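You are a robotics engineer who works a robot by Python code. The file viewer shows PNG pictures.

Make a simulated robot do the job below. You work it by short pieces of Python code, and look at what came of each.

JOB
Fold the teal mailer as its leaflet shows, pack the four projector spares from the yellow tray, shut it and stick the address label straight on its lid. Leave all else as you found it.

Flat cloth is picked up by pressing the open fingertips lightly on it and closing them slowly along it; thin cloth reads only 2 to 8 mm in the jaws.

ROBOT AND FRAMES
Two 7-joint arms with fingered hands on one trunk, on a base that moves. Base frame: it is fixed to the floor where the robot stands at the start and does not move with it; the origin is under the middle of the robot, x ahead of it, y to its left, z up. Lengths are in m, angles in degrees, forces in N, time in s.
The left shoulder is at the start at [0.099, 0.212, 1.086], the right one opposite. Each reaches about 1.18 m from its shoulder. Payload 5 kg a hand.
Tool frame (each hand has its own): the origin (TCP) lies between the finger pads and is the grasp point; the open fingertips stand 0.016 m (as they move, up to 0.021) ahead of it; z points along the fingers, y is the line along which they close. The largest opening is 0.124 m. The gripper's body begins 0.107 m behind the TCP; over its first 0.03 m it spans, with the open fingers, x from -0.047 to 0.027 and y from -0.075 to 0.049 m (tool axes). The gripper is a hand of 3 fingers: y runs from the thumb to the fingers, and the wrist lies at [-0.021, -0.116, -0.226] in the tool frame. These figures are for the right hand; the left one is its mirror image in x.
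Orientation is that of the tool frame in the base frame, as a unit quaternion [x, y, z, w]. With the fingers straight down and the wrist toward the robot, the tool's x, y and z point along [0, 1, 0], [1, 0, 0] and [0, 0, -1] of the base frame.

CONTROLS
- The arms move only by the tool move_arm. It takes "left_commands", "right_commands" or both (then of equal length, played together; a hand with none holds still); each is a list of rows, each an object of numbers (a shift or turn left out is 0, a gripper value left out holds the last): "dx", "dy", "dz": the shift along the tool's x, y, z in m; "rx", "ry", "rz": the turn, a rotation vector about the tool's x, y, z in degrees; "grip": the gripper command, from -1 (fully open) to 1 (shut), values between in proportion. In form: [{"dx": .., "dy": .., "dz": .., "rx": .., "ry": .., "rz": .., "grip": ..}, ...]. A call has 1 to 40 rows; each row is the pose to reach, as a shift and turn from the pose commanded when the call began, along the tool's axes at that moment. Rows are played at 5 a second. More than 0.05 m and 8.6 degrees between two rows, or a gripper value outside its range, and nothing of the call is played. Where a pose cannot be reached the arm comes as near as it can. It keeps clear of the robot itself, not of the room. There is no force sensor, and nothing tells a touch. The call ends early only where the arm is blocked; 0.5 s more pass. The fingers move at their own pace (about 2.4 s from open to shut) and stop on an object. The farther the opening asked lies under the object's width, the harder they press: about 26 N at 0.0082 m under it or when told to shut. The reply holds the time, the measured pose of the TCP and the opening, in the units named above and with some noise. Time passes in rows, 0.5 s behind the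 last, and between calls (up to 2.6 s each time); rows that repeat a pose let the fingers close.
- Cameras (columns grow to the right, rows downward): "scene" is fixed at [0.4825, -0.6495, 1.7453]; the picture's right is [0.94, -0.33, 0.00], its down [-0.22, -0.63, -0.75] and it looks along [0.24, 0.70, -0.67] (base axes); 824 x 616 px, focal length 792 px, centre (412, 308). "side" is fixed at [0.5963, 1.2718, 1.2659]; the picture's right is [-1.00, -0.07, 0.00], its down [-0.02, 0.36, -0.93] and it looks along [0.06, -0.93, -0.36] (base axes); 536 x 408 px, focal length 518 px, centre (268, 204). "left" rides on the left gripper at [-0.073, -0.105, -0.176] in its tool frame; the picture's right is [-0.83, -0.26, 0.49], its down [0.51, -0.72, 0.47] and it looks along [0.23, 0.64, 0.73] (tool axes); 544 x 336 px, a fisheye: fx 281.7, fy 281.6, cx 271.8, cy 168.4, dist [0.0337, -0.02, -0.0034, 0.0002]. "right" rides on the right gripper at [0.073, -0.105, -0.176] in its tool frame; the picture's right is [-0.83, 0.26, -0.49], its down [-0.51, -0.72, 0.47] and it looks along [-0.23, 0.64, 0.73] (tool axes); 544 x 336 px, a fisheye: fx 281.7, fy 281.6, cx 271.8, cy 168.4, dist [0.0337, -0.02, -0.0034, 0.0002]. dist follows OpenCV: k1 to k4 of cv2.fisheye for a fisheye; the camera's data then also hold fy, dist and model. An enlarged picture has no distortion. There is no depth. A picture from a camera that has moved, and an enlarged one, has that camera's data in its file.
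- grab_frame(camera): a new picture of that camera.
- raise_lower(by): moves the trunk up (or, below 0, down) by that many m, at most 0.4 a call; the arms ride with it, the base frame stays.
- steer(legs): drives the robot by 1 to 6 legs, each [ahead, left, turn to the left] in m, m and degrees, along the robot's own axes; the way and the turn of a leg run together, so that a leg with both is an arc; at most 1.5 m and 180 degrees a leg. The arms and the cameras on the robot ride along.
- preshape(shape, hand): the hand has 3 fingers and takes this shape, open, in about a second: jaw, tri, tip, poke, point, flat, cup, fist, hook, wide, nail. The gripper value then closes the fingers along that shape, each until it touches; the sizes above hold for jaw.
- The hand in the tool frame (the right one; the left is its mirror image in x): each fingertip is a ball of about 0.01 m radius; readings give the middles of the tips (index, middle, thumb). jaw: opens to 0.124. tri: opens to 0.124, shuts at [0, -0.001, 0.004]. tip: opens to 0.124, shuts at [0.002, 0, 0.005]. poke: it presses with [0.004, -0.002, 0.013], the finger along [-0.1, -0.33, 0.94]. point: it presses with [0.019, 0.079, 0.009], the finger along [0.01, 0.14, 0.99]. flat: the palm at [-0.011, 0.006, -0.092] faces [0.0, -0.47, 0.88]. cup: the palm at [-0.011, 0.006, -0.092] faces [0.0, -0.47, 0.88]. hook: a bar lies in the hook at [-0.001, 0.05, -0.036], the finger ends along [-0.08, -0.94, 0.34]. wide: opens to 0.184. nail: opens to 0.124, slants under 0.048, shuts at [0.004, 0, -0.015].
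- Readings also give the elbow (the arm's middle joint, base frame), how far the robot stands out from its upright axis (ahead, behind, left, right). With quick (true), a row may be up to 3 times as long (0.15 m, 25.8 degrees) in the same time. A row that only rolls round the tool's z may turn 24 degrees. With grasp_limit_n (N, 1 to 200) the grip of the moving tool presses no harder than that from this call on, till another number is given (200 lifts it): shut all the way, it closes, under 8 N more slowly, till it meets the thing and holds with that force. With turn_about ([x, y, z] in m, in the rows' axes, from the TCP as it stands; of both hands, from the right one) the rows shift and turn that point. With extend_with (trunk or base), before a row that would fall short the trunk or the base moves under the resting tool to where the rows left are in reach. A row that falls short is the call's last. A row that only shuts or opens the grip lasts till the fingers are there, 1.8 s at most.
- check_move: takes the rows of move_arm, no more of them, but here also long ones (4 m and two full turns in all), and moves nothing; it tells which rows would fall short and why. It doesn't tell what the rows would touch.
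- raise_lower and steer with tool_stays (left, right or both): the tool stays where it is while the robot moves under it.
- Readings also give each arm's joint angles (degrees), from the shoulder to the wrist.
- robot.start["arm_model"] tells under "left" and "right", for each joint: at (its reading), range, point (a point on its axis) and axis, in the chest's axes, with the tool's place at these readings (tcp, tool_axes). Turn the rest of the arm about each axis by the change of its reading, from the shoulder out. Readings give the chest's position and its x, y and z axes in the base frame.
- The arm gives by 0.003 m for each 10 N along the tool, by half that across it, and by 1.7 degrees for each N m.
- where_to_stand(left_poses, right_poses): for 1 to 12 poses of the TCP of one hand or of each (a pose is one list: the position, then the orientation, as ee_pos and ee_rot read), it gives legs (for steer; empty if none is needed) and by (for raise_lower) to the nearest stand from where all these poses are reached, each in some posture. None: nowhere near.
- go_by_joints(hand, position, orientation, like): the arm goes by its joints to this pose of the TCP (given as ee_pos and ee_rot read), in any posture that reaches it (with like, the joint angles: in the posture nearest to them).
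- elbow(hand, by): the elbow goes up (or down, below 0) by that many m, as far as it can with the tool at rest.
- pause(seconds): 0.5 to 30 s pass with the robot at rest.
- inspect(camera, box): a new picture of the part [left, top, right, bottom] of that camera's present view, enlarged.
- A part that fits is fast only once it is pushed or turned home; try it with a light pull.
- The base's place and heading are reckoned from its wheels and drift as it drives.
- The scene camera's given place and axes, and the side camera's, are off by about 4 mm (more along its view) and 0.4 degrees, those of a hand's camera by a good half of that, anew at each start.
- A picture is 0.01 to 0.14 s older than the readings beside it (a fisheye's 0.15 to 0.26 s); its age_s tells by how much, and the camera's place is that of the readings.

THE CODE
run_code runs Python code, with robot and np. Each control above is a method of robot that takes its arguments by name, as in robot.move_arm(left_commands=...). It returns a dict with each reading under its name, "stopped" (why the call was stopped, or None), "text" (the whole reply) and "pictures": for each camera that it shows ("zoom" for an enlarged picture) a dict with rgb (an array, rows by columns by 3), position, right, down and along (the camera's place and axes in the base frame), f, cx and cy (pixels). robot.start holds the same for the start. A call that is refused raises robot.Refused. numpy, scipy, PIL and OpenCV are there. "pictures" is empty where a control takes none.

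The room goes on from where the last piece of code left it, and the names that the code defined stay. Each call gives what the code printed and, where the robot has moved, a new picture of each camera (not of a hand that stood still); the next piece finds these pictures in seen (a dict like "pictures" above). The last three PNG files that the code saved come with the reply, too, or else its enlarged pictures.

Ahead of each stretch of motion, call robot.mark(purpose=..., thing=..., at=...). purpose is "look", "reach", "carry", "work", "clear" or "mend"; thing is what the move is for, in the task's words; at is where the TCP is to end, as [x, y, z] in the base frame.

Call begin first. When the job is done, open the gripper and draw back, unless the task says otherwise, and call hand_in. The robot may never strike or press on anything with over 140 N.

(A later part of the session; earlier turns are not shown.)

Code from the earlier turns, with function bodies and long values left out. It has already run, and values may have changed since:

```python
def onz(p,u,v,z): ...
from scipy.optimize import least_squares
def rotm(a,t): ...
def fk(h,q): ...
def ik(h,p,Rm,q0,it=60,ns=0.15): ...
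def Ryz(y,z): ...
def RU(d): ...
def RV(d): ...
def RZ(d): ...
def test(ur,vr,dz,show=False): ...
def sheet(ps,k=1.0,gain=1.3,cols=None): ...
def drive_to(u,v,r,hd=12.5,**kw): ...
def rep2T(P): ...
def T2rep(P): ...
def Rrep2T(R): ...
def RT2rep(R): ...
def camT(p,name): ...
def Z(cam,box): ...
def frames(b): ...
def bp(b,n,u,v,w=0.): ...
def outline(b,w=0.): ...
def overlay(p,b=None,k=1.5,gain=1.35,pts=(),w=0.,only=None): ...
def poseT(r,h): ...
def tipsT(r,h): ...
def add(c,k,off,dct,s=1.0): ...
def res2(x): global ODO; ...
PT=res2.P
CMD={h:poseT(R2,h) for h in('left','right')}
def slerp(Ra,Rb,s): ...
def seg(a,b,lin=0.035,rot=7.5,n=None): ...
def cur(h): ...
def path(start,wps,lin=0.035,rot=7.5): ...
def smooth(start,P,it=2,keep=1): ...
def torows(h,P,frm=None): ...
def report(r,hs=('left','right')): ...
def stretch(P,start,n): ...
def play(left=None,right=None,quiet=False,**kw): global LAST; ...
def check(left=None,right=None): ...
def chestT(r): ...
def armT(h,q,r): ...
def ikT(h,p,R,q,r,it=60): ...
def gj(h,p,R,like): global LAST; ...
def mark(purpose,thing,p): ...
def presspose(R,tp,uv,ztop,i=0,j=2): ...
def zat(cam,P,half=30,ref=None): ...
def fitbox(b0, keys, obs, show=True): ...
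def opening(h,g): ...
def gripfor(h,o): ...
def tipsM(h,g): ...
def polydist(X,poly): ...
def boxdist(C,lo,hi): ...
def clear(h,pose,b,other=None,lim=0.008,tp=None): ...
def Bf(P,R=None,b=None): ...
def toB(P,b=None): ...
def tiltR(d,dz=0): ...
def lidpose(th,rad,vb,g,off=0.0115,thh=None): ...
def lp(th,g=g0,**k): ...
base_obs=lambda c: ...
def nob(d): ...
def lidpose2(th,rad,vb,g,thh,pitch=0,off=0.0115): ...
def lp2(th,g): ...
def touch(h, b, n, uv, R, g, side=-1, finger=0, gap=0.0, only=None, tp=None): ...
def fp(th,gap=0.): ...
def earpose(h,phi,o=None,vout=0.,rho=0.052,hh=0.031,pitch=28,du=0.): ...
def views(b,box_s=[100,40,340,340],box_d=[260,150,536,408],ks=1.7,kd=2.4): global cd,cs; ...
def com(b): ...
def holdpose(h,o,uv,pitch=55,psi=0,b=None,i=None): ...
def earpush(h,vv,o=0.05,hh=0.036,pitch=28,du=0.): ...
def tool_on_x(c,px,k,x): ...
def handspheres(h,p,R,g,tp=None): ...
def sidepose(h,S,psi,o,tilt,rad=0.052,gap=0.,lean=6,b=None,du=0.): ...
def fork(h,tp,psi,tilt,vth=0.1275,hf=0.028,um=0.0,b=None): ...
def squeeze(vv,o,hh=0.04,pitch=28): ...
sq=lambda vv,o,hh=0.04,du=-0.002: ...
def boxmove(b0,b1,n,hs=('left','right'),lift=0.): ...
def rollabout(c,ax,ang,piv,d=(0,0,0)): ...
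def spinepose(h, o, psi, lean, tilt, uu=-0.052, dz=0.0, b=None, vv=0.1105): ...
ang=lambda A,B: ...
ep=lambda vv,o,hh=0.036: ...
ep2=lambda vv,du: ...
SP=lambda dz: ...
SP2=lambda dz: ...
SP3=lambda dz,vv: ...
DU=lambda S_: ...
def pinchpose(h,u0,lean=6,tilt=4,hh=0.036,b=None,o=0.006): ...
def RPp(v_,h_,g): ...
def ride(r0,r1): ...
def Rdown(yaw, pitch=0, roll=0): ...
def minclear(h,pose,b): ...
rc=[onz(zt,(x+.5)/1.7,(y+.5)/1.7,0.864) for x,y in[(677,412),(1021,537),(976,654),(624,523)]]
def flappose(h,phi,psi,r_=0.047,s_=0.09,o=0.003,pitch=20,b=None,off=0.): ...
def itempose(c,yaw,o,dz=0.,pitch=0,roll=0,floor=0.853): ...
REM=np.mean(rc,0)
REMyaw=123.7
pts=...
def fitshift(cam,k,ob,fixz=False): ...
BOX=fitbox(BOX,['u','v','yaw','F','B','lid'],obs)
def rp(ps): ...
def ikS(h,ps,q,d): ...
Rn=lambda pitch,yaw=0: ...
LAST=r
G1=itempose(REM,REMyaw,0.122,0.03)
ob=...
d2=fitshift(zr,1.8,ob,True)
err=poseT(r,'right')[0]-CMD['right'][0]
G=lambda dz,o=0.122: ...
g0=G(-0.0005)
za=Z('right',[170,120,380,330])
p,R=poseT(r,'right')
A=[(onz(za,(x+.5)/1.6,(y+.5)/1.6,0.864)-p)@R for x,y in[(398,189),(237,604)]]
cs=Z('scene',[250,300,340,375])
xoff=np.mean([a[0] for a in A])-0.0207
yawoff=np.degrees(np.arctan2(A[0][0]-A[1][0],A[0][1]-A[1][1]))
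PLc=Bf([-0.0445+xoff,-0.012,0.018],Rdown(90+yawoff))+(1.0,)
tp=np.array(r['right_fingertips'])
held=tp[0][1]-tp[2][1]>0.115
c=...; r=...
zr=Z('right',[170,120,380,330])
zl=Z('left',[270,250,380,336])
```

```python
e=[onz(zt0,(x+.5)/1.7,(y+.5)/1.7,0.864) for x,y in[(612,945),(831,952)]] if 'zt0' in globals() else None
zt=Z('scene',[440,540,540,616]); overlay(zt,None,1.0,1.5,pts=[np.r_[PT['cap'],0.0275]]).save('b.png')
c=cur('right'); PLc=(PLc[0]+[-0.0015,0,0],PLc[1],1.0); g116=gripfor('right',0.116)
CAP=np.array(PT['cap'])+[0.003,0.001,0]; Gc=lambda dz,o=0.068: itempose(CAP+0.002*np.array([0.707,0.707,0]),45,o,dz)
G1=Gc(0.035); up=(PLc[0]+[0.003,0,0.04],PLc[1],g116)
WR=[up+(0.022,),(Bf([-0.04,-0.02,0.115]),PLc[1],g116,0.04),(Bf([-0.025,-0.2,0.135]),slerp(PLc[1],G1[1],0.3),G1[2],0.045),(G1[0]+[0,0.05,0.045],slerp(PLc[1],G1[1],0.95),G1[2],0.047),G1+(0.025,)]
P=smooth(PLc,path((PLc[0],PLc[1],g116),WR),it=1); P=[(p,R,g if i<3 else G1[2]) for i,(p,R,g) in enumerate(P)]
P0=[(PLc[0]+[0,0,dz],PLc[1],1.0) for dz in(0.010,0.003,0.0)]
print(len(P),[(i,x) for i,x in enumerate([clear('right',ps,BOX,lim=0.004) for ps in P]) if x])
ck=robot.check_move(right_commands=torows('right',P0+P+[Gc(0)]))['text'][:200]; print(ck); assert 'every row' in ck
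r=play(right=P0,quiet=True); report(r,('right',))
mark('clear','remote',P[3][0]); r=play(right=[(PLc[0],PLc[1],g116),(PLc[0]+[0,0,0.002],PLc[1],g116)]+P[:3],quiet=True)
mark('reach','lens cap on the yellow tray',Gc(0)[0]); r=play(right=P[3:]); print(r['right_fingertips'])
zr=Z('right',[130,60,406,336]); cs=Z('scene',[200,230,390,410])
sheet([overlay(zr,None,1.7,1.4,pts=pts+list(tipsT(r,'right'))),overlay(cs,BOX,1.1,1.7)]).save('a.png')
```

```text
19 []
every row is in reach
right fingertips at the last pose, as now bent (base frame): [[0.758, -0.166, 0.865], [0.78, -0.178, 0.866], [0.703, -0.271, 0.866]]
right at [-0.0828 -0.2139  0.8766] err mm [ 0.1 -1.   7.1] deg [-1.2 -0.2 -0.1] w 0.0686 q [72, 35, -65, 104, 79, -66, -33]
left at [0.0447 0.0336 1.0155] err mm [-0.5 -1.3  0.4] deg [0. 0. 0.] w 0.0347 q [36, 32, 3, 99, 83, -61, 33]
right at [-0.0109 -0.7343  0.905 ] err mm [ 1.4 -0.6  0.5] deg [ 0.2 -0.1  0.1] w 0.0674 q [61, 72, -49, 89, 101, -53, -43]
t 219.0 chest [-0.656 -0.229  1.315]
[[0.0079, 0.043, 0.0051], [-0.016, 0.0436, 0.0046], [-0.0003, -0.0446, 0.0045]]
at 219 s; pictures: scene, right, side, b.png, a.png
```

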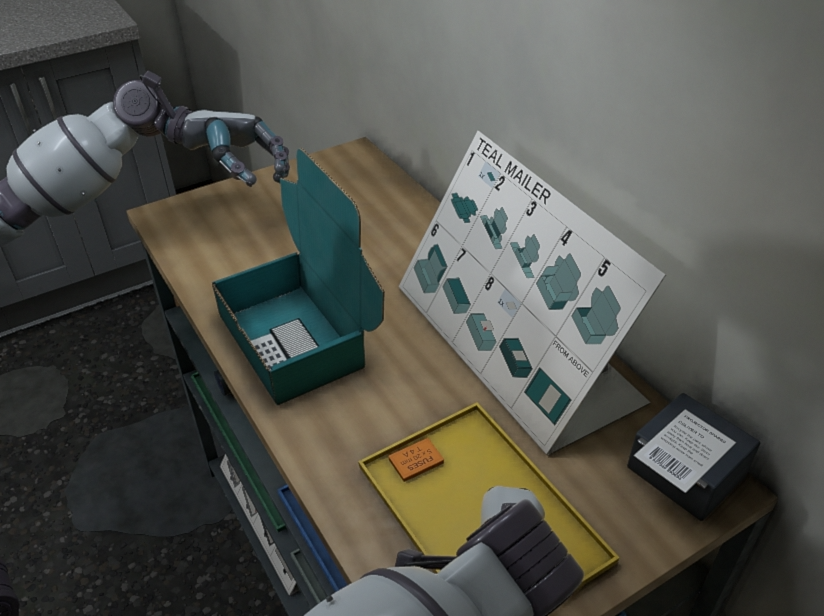

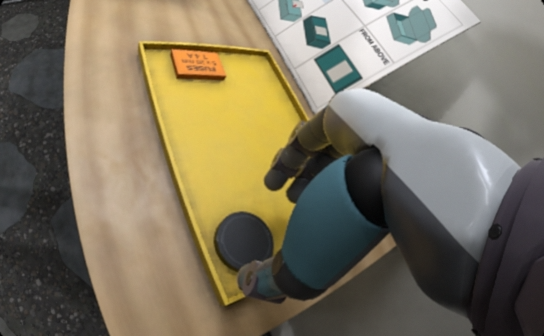

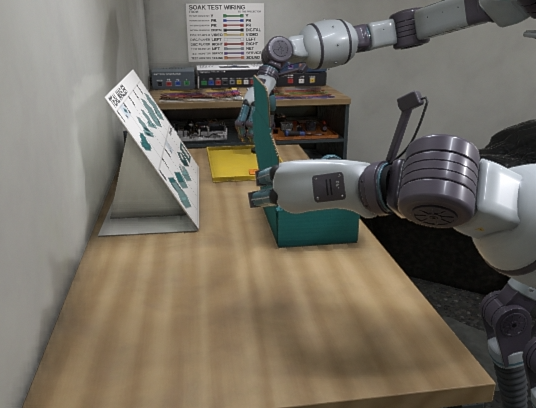

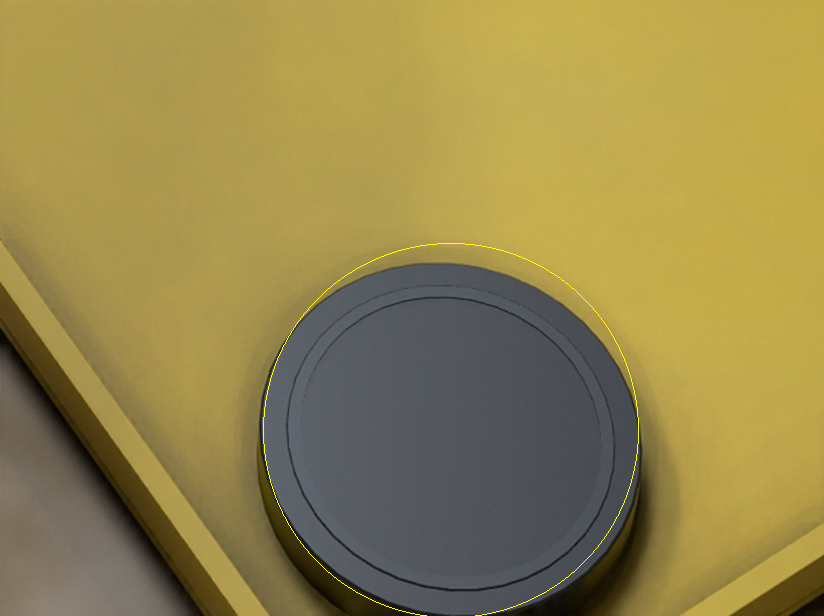

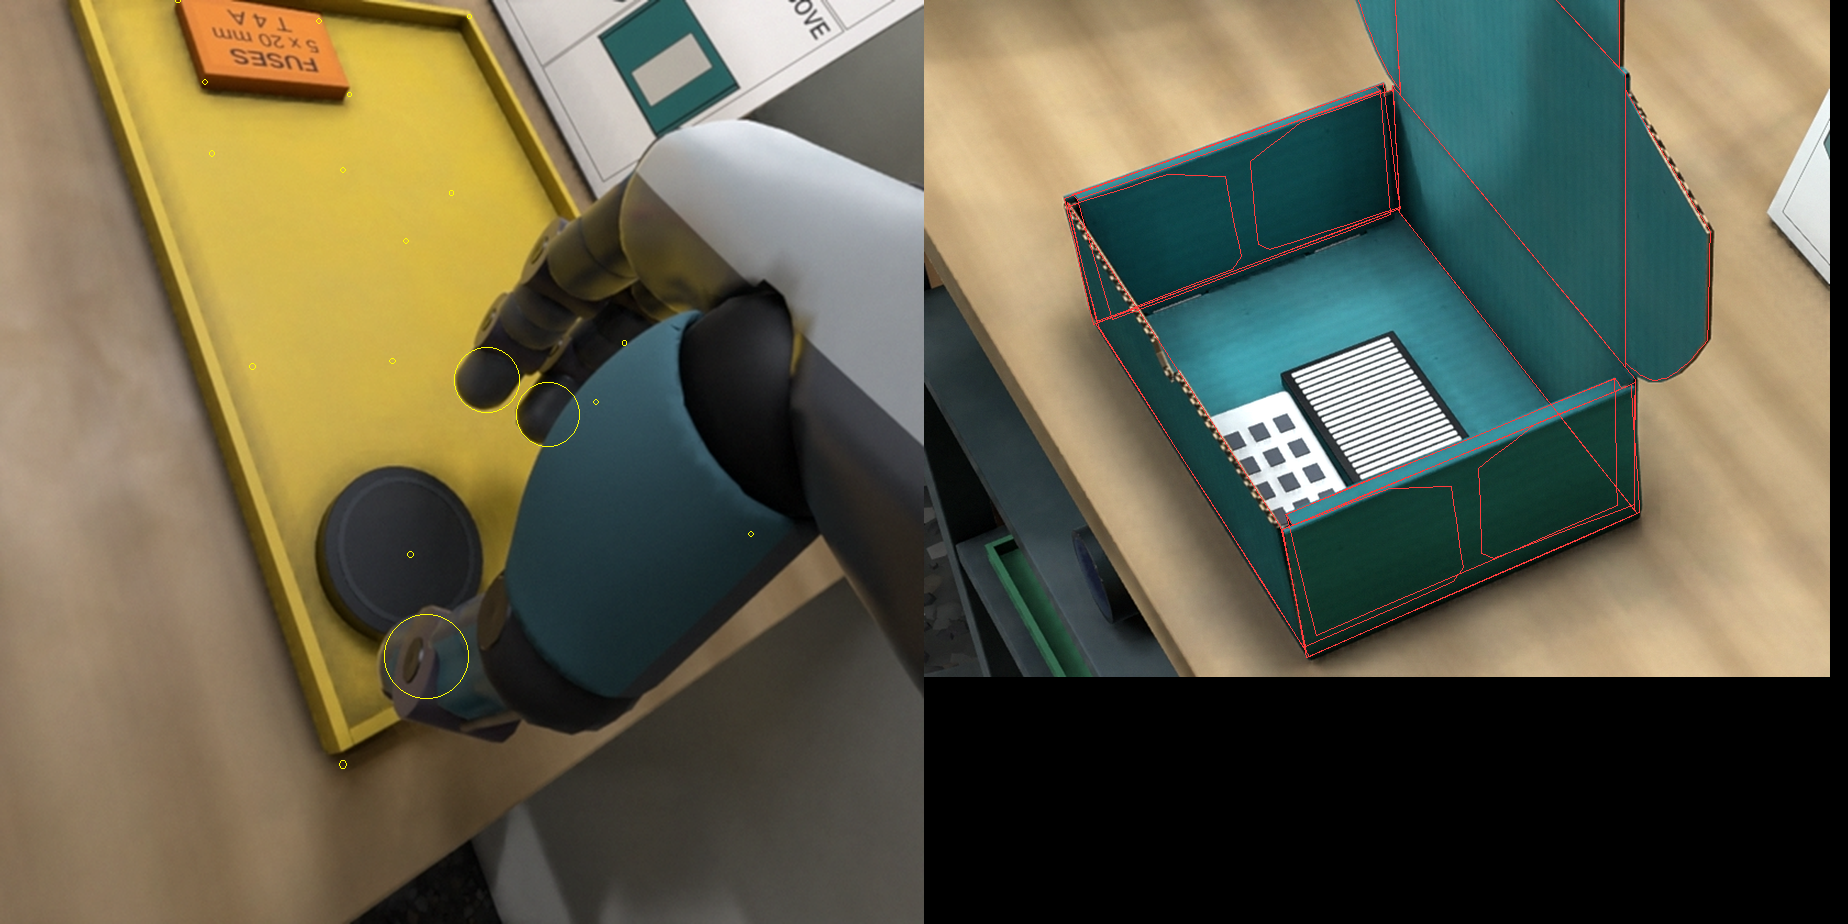

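```python
ob=[(PT['fnr'],(201,77)),(PT['ffr'],(349,88)),(PT['tfl'],(470,10)),(PT['tnr'],(335,755)),(PT['cap'],(403,548))]
d2=fitshift(zr,1.7,ob,True); d3=fitshift(zr,1.7,ob)
cs=Z('scene',[235,305,335,380]); overlay(cs,BOX,1.3,1.7,only=('F',)).save('b.png')
zc=zat('right',PT['cap'],55); overlay(zc,None,1.8,1.9,pts=[np.r_[np.array(PT['cap'])+d2,0.001]]).save('a.png')
```

```text
shift mm [-0.2  2.7  0. ] res [ 0.5 -0.3 -1.2  0.5 -1.9  1.2  0.9 -0.2  0.9 -0.5]
shift mm [-0.8  2.2  1.2] res [ 0.4 -0.8 -1.1  0.  -1.5  0.6  1.1  0.5  1.2 -0.2]
at 219 s; pictures: b.png, a.png
```

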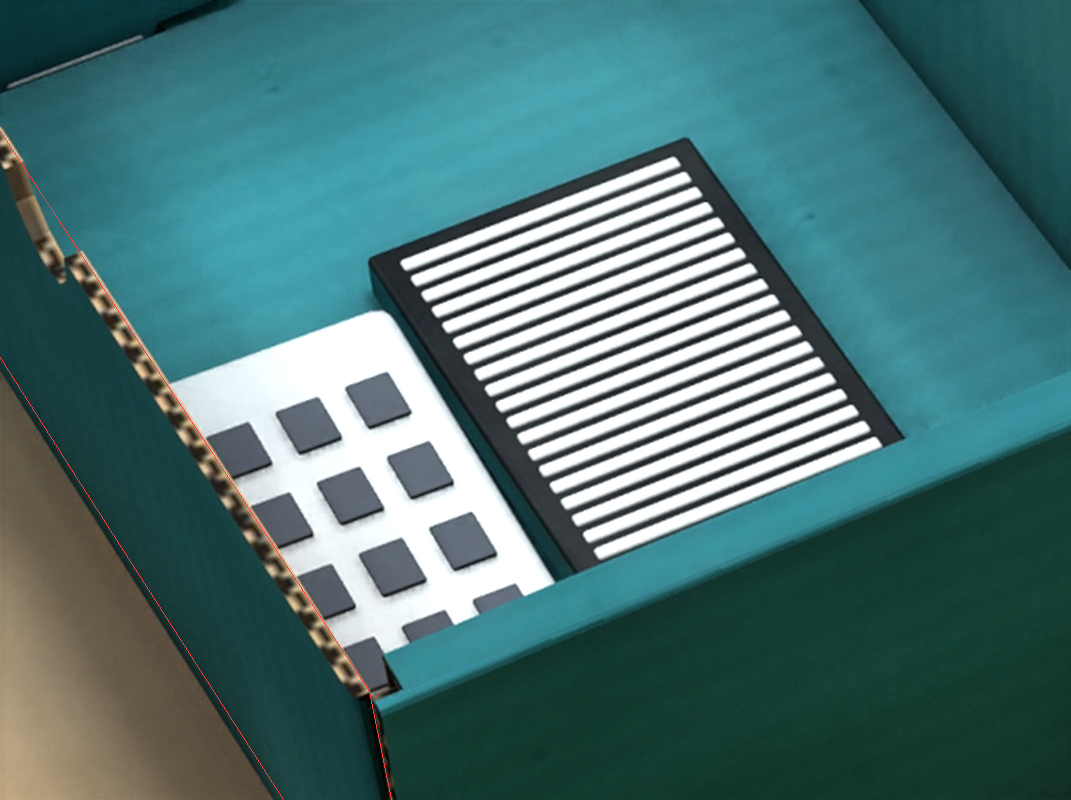

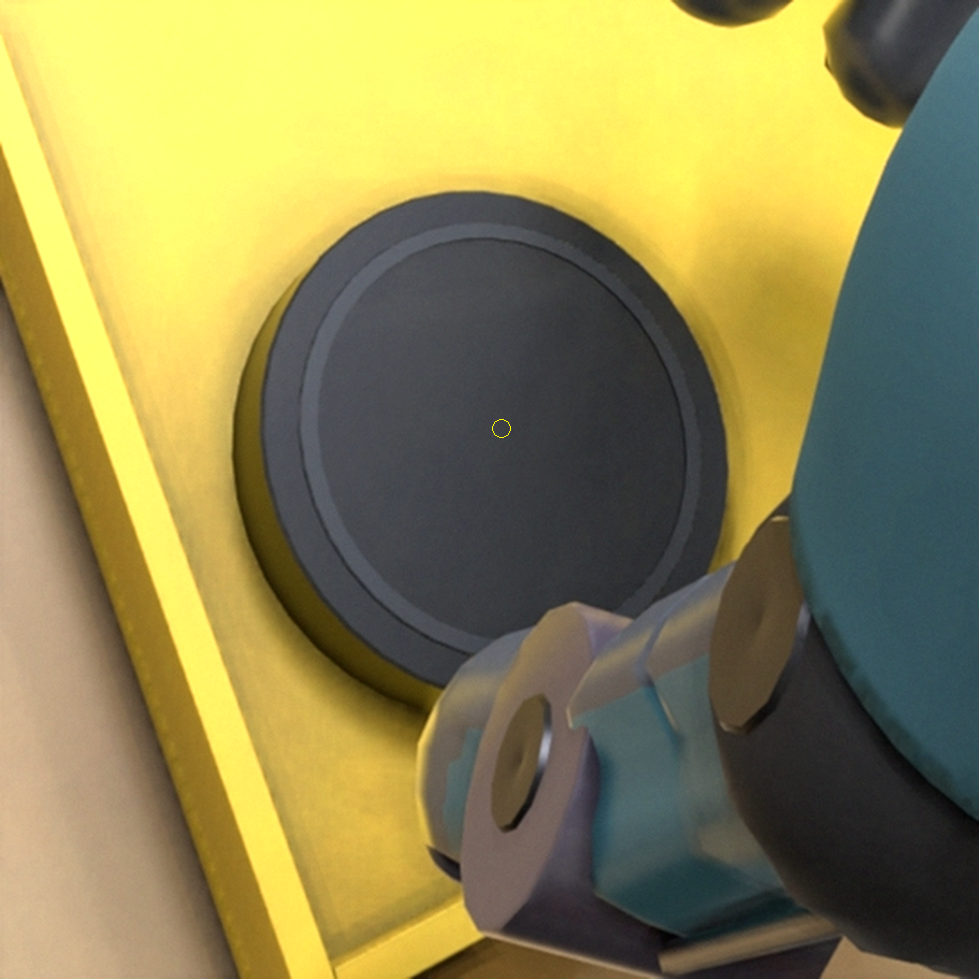

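```python
print([toB(onz(cs,(x+.5)/1.3,(y+.5)/1.3,0.864)).round(4) for x,y in[(384,309),(555,585),(170,385)]],[toB(onz(cs,(x+.5)/1.3,(y+.5)/1.3,0.861)).round(4) for x,y in[(369,260),(687,138)]])
CAP=np.array(PT['cap'])+[-0.0009,0.0014,0]; err=poseT(r,'right')[0]-CMD['right'][0]
Gc=lambda dz,o=0.068: itempose(CAP+0.0045*RZ(47)[:,0]-[0.001,-0.0005,0],47,o,dz)
r=play(right=[Gc(0.02),Gc(0.008),Gc(0.002),Gc(0.0)],quiet=True); report(r,('right',)); print(tipsT(r,'right').round(4))
g0=Gc(0.0); r=play(right=[(g0[0],g0[1],1.0)],grasp_limit_n=10); print(r['right_fingertips'],tipsT(r,'right').round(4))
za=Z('right',[170,120,380,330]); overlay(za,None,1.6,1.9).save('a.png')
```

```text
[array([-0.024 ,  0.0168,  0.0125]), array([-0.0266, -0.0503,  0.0125]), array([-0.058 ,  0.0186,  0.0125])] [array([-0.0206,  0.0312,  0.0095]), array([0.0326, 0.0305, 0.0095])]
right at [-0.0136 -0.7306  0.8705] err mm [1.9 0.4 1. ] deg [ 0.  -0.2  0.1] w 0.067 q [58, 71, -49, 87, 102, -52, -47]
[[ 0.0099 -0.6937  0.8655]
 [ 0.0278 -0.7095  0.866 ]
 [-0.0437 -0.7635  0.8659]]
left at [0.0448 0.0339 1.0151] err mm [-0.4 -1.   0. ] deg [0. 0. 0.] w 0.0347 q [36, 32, 3, 99, 83, -61, 33]
right at [-0.0139 -0.7309  0.8703] err mm [1.6 0.1 0.8] deg [ 0.  -0.2  0.1] w 0.0465 q [58, 71, -49, 87, 102, -52, -47]
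t 221.3 chest [-0.657 -0.229  1.315]
[[0.0079, 0.032, 0.0045], [-0.0158, 0.0295, 0.0055], [0.0009, -0.0383, 0.0043]] [[ 0.0021 -0.7021  0.8659]
 [ 0.0178 -0.7201  0.8649]
 [-0.0406 -0.7584  0.8659]]
at 221 s; pictures: scene, right, side, a.png
```

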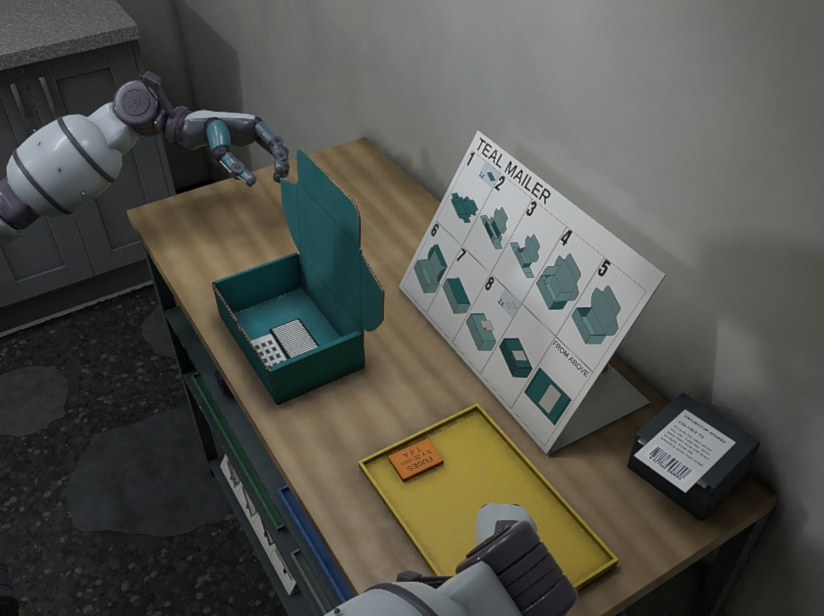

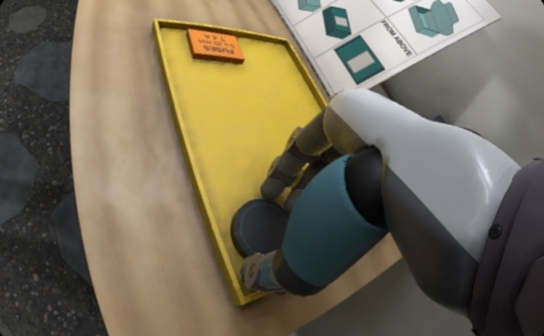

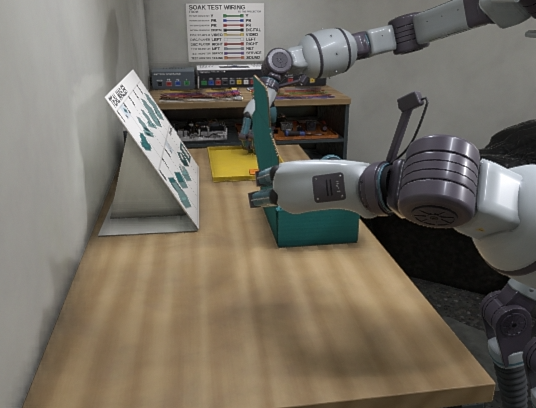

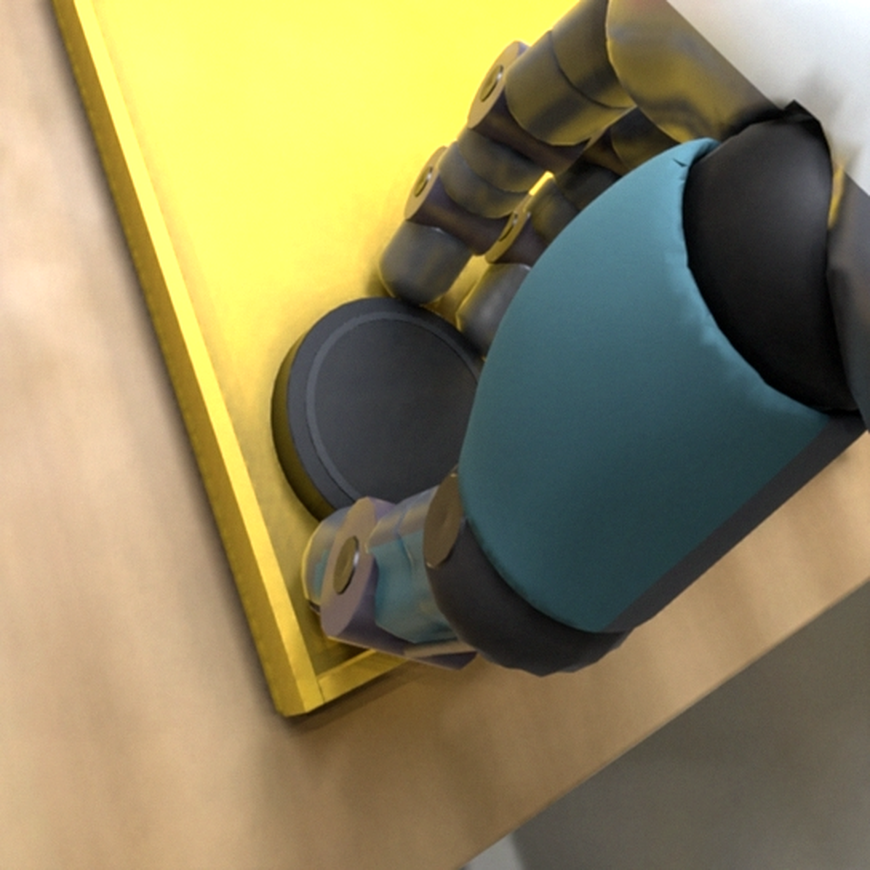

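```python
c=cur('right'); PLc=Bf([0.0,0.0665,0.0195],Rdown(8))+(1.0,)
print(clear('right',(PLc[0],PLc[1],gripfor('right',0.062)),BOX,lim=0.008))
mark('carry','lens cap',PLc[0])
r=play(right=[(c[0]+[0.001*i,0.003*i,dz],c[1],1.0) for i,dz in enumerate((0.006,0.02,0.045))],quiet=True); print(r['right_width'],r['right_fingertips'])
za=Z('right',[170,120,380,330]); p,R=poseT(r,'right')
tp=np.array(r['right_fingertips']); held=tp[0][1]-tp[2][1]>0.062
if held:
    c=cur('right')
    WR=[(c[0]+[-0.01,0.06,0.045],slerp(c[1],PLc[1],0.1),1.0),(Bf([-0.018,-0.19,0.12]),slerp(c[1],PLc[1],0.6),1.0,0.045),(Bf([-0.012,0.05,0.115]),PLc[1],1.0,0.042),(PLc[0]+[-0.002,0,0.05],PLc[1],1.0,0.026),(PLc[0]+[0,0,0.012],PLc[1],1.0,0.018),(PLc[0]+[0,0,0.003],PLc[1],1.0,0.018)]
    P=smooth(c,path(c,WR),it=1); print(len(P),[(i,x) for i,x in enumerate([clear('right',(p,R,gripfor('right',0.05)),BOX,lim=0.004) for p,R,g in P]) if x])
    r=play(right=P); print(r['right_fingertips'],toB(tipsT(r,'right')).round(4))
zr=Z('right',[170,120,380,330]); zl=Z('left',[270,250,380,336]); sheet([overlay(za,None,1.2,1.8),overlay(zr,None,1.2,1.8),overlay(zl,None,1.2,1.8)]).save('a.png')
```

```text
{'middlenail-base': 0, 'indexnail-base': 2, 'thumbnail-base': 2, 'indextip-base': 3, 'middletip-base': 3, 'thumbtip-base': 4, 'thumb-F': 6, 'middle-B': 1, 'middle-lid': 4, 'middlenail-table': 3, 'indexnail-table': 5, 'thumbnail-table': 5, 'indextip-table': 6, 'middletip-table': 6, 'thumbtip-table': 7}
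0.0278 [[0.009, 0.0221, 0.0049], [-0.016, 0.024, 0.0051], [-0.0006, -0.0257, 0.0038]]
at 223 s; pictures: scene, right, side, a.png
```

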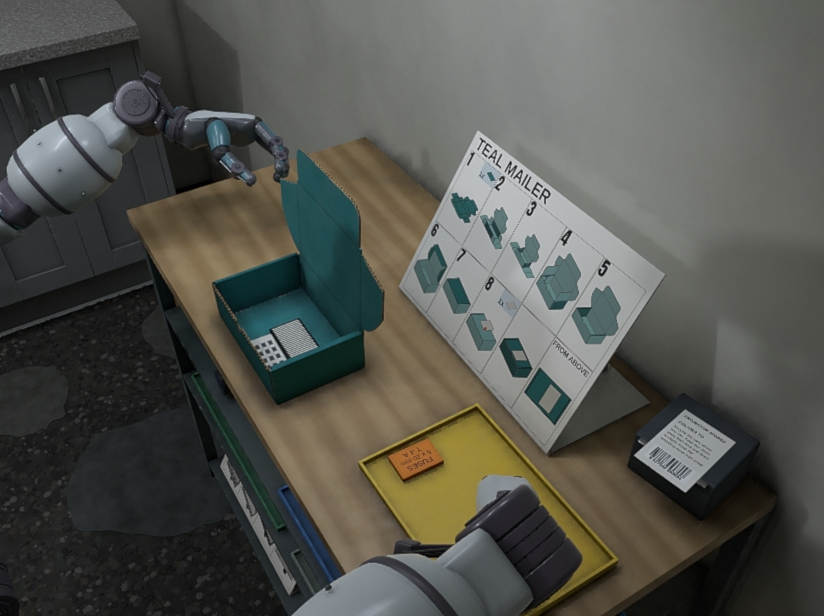

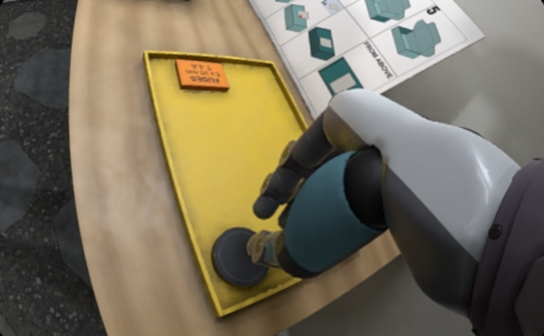

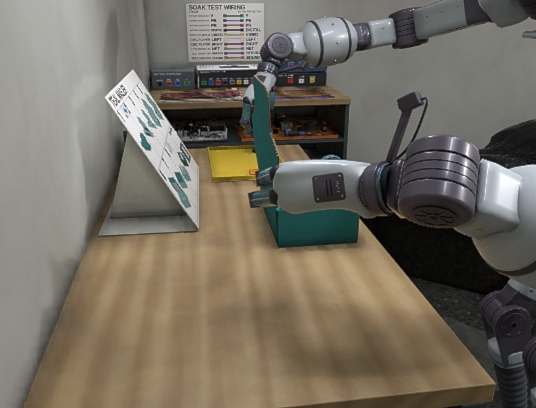

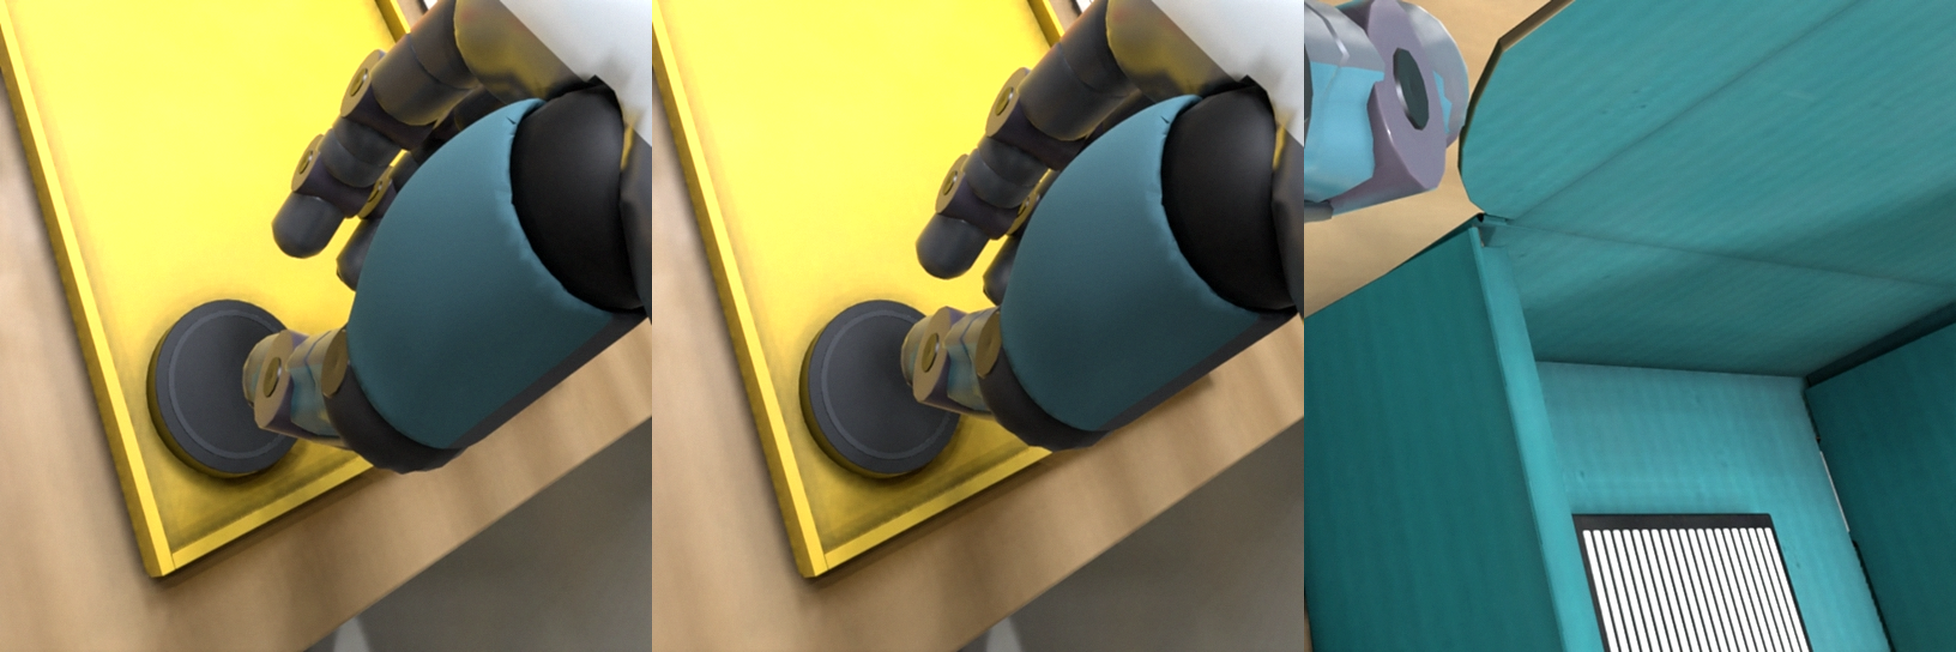

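```python
zc=zat('right',PT['cap'],45); zl=zat('left',PT['cap'],12)
def ring(c,r_,z): return [np.array([c[0]+r_*np.cos(a),c[1]+r_*np.sin(a),z,0.0002]) for a in np.linspace(0,2*np.pi,48,endpoint=False)]
sheet([overlay(zc,None,1.7,1.9,pts=ring(CAP,0.0275,0.864)+ring(CAP,0.0275,0.8535)),overlay(zl,None,1.7,2.2,pts=ring(PT['cap'],0.0275,0.864)+ring(PT['cap'],0.0275,0.8535))]).save('a.png')
```

```text
at 223 s; pictures: a.png
```

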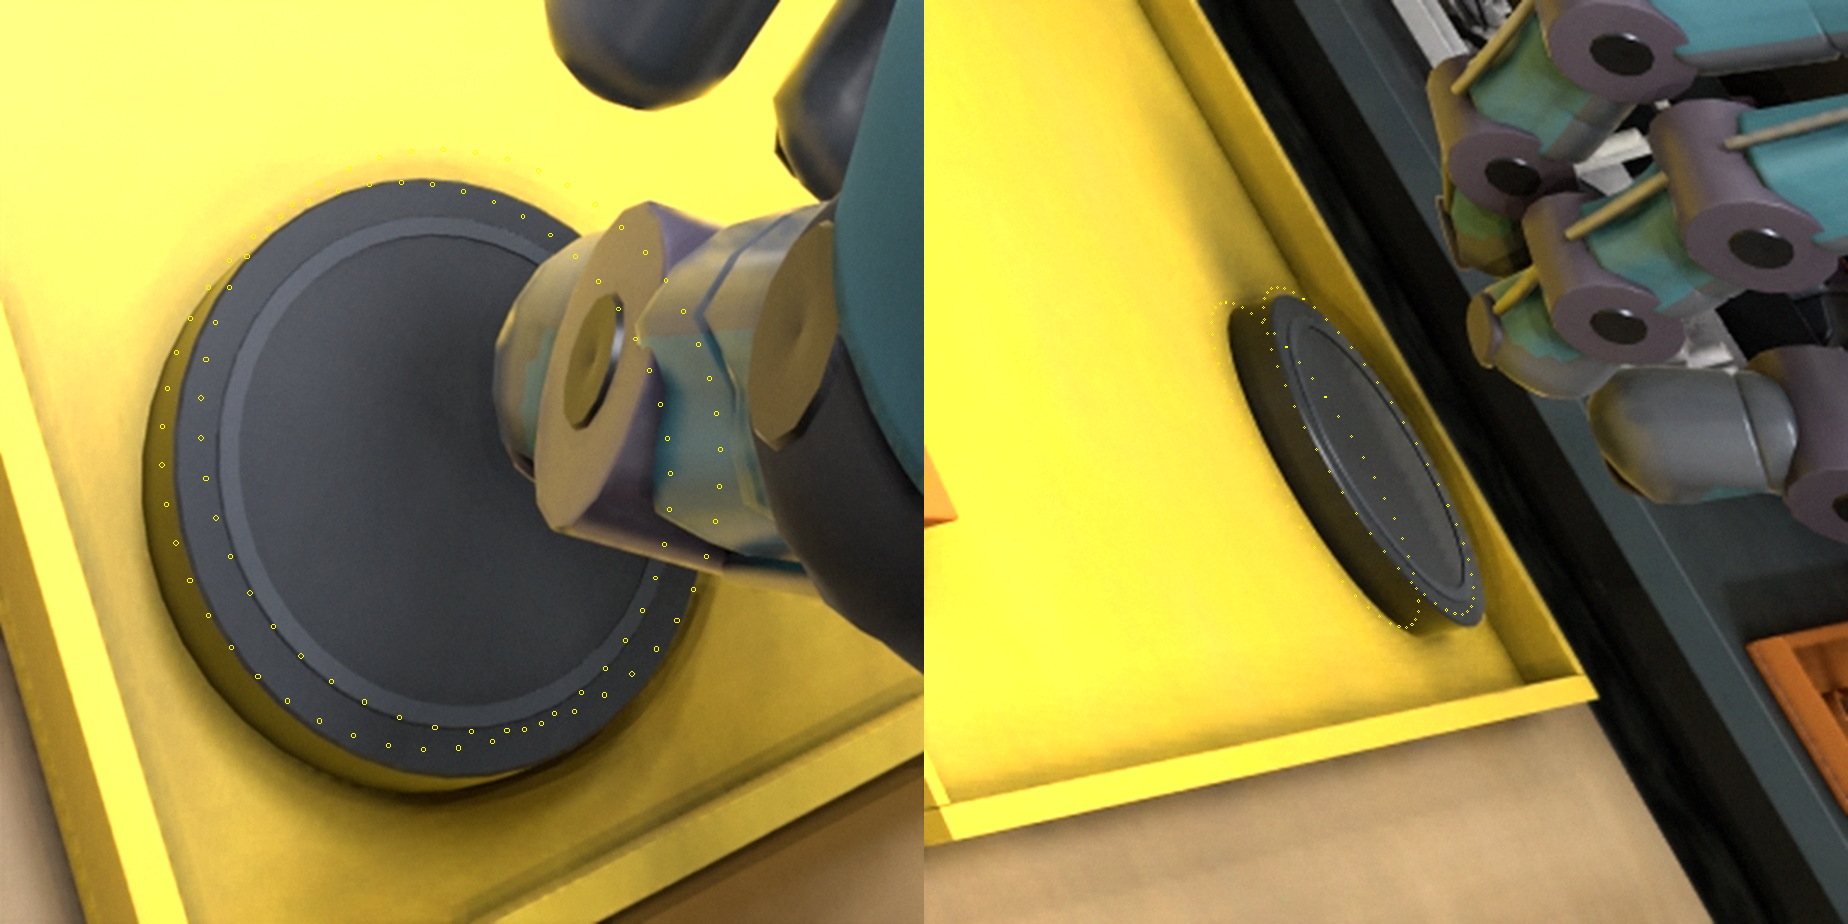

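```python
E=np.array([onz(zc,(x+.5)/1.7,(y+.5)/1.7,0.8622)[:2] for x,y in[(175,470),(420,178),(470,777),(697,570),(245,255),(250,680)]])
s=least_squares(lambda x:np.linalg.norm(E-x[:2],axis=1)-x[2],[-0.016,-0.737,0.027]); print(s.x,s.fun.round(4)); CAP=np.r_[s.x[:2],0.8622]
Gc=lambda dz,o=0.068: itempose(CAP+0.0055*RZ(47)[:,0]-[0.0017,0.0,0],47,o,dz)
g68=gripfor('right',0.068); c=cur('right')
mark('mend','lens cap on the yellow tray',Gc(0)[0])
r=play(right=[(c[0]+(Gc(0.03)[0]-c[0])*k,c[1],g68) for k in(0.25,0.5,0.75,0.9,1.0,1.0)],quiet=True); print(r['right_width'])
assert r['right_width']>0.064
r=play(right=[Gc(0.016),Gc(0.005),Gc(-0.001),Gc(-0.003)],quiet=True); report(r,('right',)); print(tipsT(r,'right').round(4))
g0=Gc(-0.003); r=play(right=[(g0[0],g0[1],1.0)],grasp_limit_n=5,quiet=True); report(r,('right',)); print(r['right_fingertips'],tipsT(r,'right').round(4))
za=Z('right',[170,120,380,330]); zl=zat('left',CAP,14); sheet([overlay(za,None,1.6,1.9),overlay(zl,None,1.6,2.2)]).save('a.png')
```

```text
[-0.01855555 -0.73857667  0.02801613] [-0.0003  0.     -0.     -0.0001  0.0001  0.0002]
0.0653
right at [-0.0155 -0.7309  0.8696] err mm [2.4 2.3 3.1] deg [-0.  -0.3  0.1] w 0.065 q [58, 71, -49, 87, 102, -51, -47]
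[[ 0.0076 -0.6931  0.8652]
 [ 0.0257 -0.7098  0.8653]
 [-0.0456 -0.7631  0.8656]]
right at [-0.016  -0.731   0.8699] err mm [2.  2.2 3.4] deg [-0.1 -0.1 -0.1] w 0.0572 q [59, 71, -49, 87, 102, -52, -47]
[[0.0092, 0.0384, 0.0052], [-0.0157, 0.0363, 0.005], [-0.0015, -0.0404, 0.0043]] [[ 0.0036 -0.6967  0.8647]
 [ 0.0203 -0.7152  0.8649]
 [-0.0425 -0.7615  0.8656]]
at 227 s; pictures: scene, right, side, a.png
```

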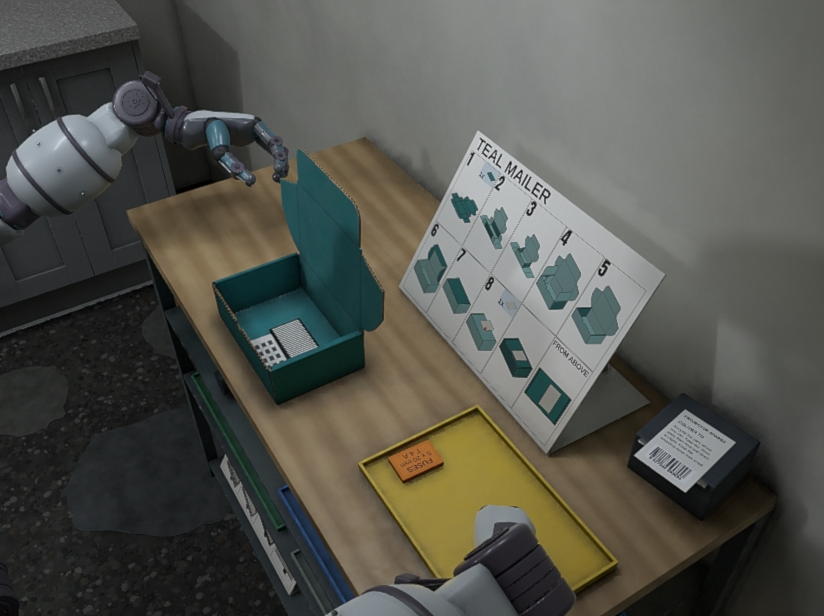

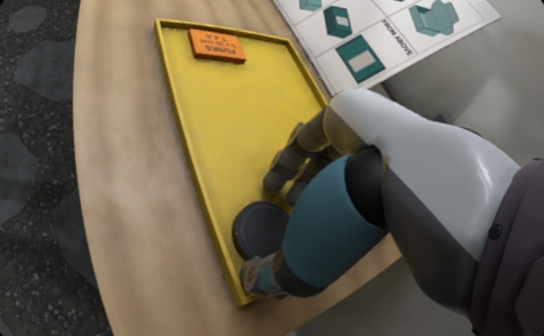

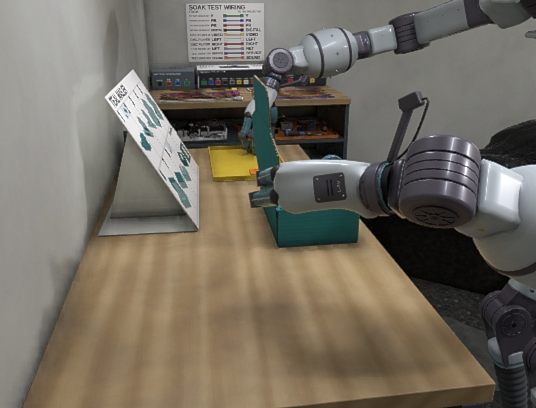

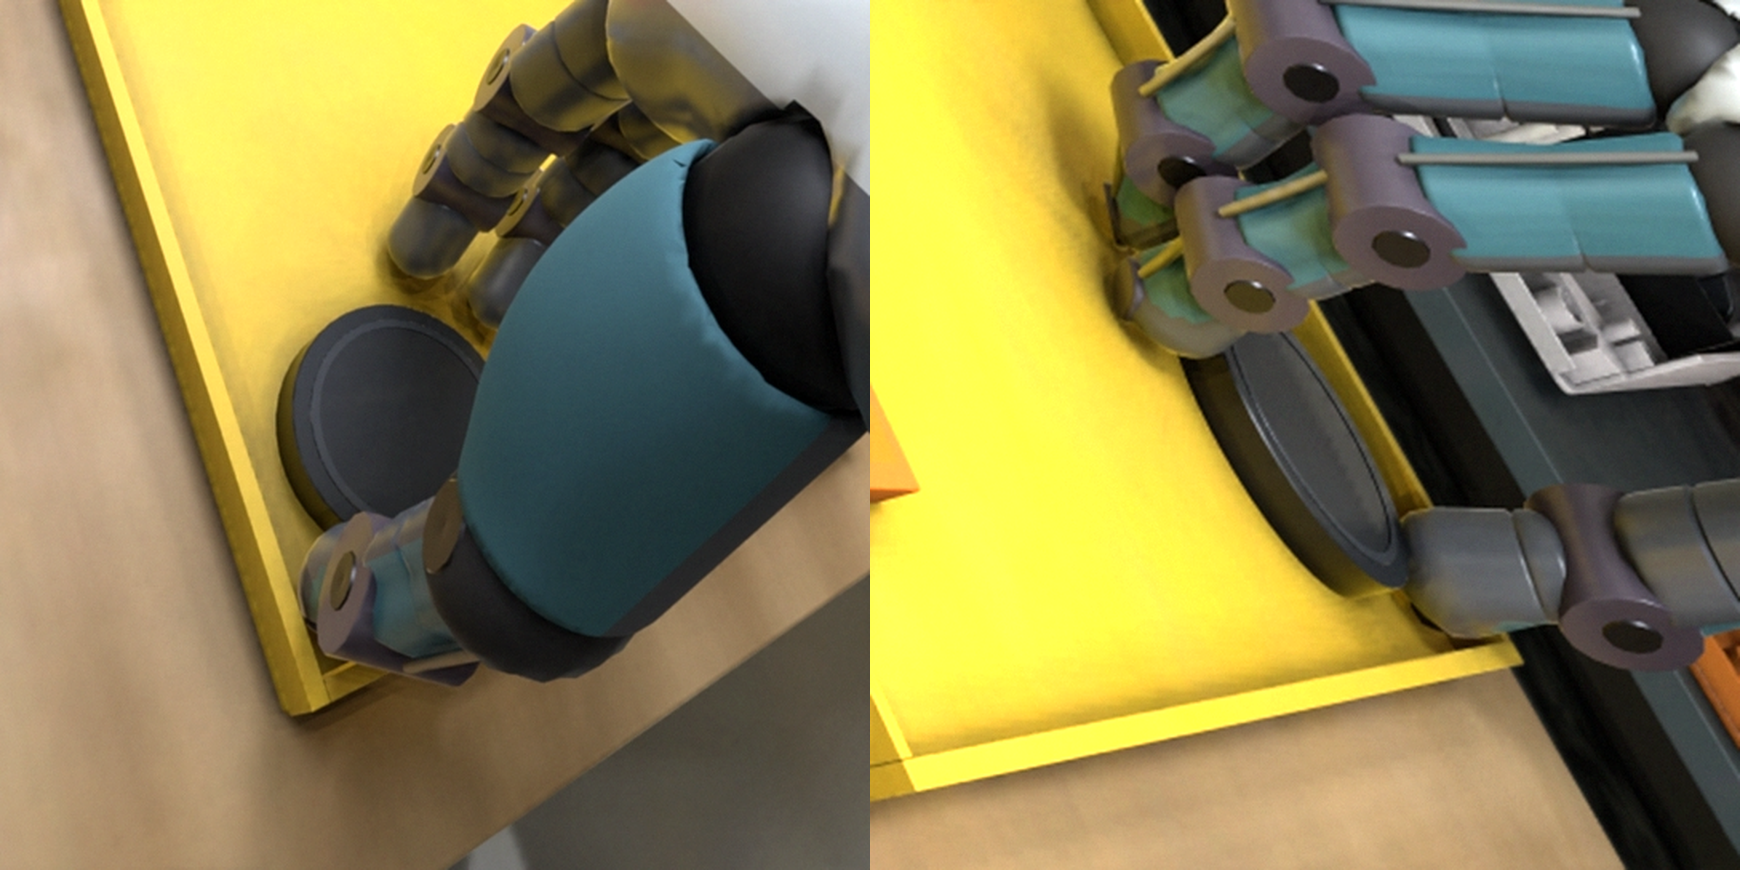

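```python
import linecache
ks=sorted([k for k in linecache.cache if k.startswith('code')],key=lambda s:int(s[4:]) if s[4:].isdigit() else 0)
print(LAST['text'])
za=Z('right',[170,120,380,330]); zl=zat('left',CAP,14); sheet([overlay(za,None,1.6,1.9),overlay(zl,None,1.6,2.2)]).save('a.png')
```

```text
t: 226.5
left_ee_pos: [0.6179, 0.5412, 1.015]
left_ee_rot: [0.469, 0.672, -0.358, 0.447]
left_width: 0.0347
left_shape: wide
left_fingertips: [[-0.0092, 0.0266, 0.0049], [0.0158, 0.0269, 0.0048], [0.0004, -0.0285, 0.0031]]
left_joint angles: [35.6, 31.7, 3.4, 98.8, 82.9, -61.3, 33.1]
left_elbow: [0.0378, 0.6185, 0.9258]
right_ee_pos: [0.7291, -0.2192, 0.8699]
right_ee_rot: [0.261, 0.965, 0.0, 0.001]
right_width: 0.0572
right_shape: wide
right_fingertips: [[0.0092, 0.0384, 0.0052], [-0.0157, 0.0363, 0.005], [-0.0015, -0.0404, 0.0043]]
right_joint angles: [58.6, 71.3, -49.3, 87.0, 102.3, -51.6, -47.1]
right_elbow: [0.2741, -0.4773, 1.181]
right joints allow a turn about the tool's z of: [190.0, -140.0]
trunk travel left (down, up): [-0.494, 0.069]
robot x, y, heading: [-0.0417, 0.1179, 13.1]
stands out: [0.81, 0.26, 0.58, 0.75]
chest position: [-0.0121, 0.1276, 1.3137]
chest axes: [[0.914, 0.2085, -0.3479], [-0.2225, 0.9749, -0.0005], [0.3391, 0.0778, 0.9375]]
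at 227 s; pictures: a.png
```

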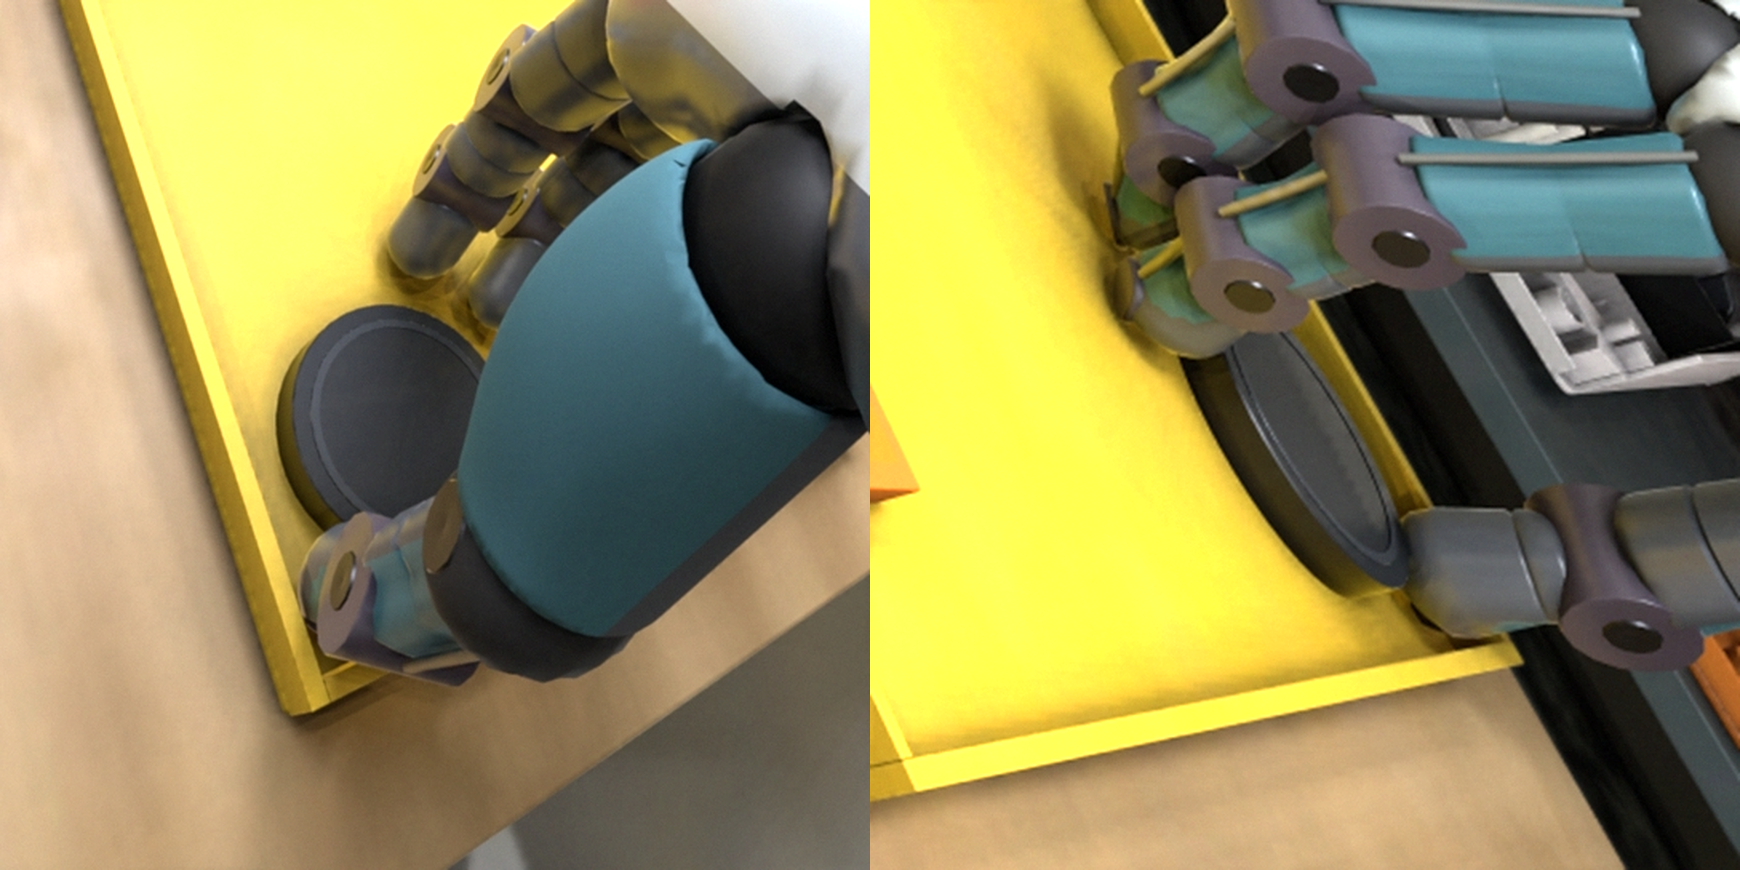

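```python
g0=Gc(-0.0002)
mark('mend','lens cap on the yellow tray',g0[0])
r=play(right=[(g0[0],g0[1],1.0)]*2,grasp_limit_n=6,quiet=True); report(r,('right',)); print(r['right_fingertips'],tipsT(r,'right').round(4))
za=Z('right',[170,120,380,330]); zl=zat('left',CAP,14); sheet([overlay(za,None,1.6,1.9),overlay(zl,None,1.6,2.2)]).save('a.png')
```

```text
right at [-0.0159 -0.7313  0.8699] err mm [2.  1.9 0.6] deg [-0.1 -0.1  0.1] w 0.0465 q [59, 71, -49, 87, 102, -52, -47]
[[0.0089, 0.0312, 0.005], [-0.0166, 0.03, 0.0053], [-0.0002, -0.0373, 0.0043]] [[-0.0012 -0.7024  0.8649]
 [ 0.0167 -0.7206  0.8646]
 [-0.0412 -0.7588  0.8656]]
at 227 s; pictures: scene, right, side, a.png
```

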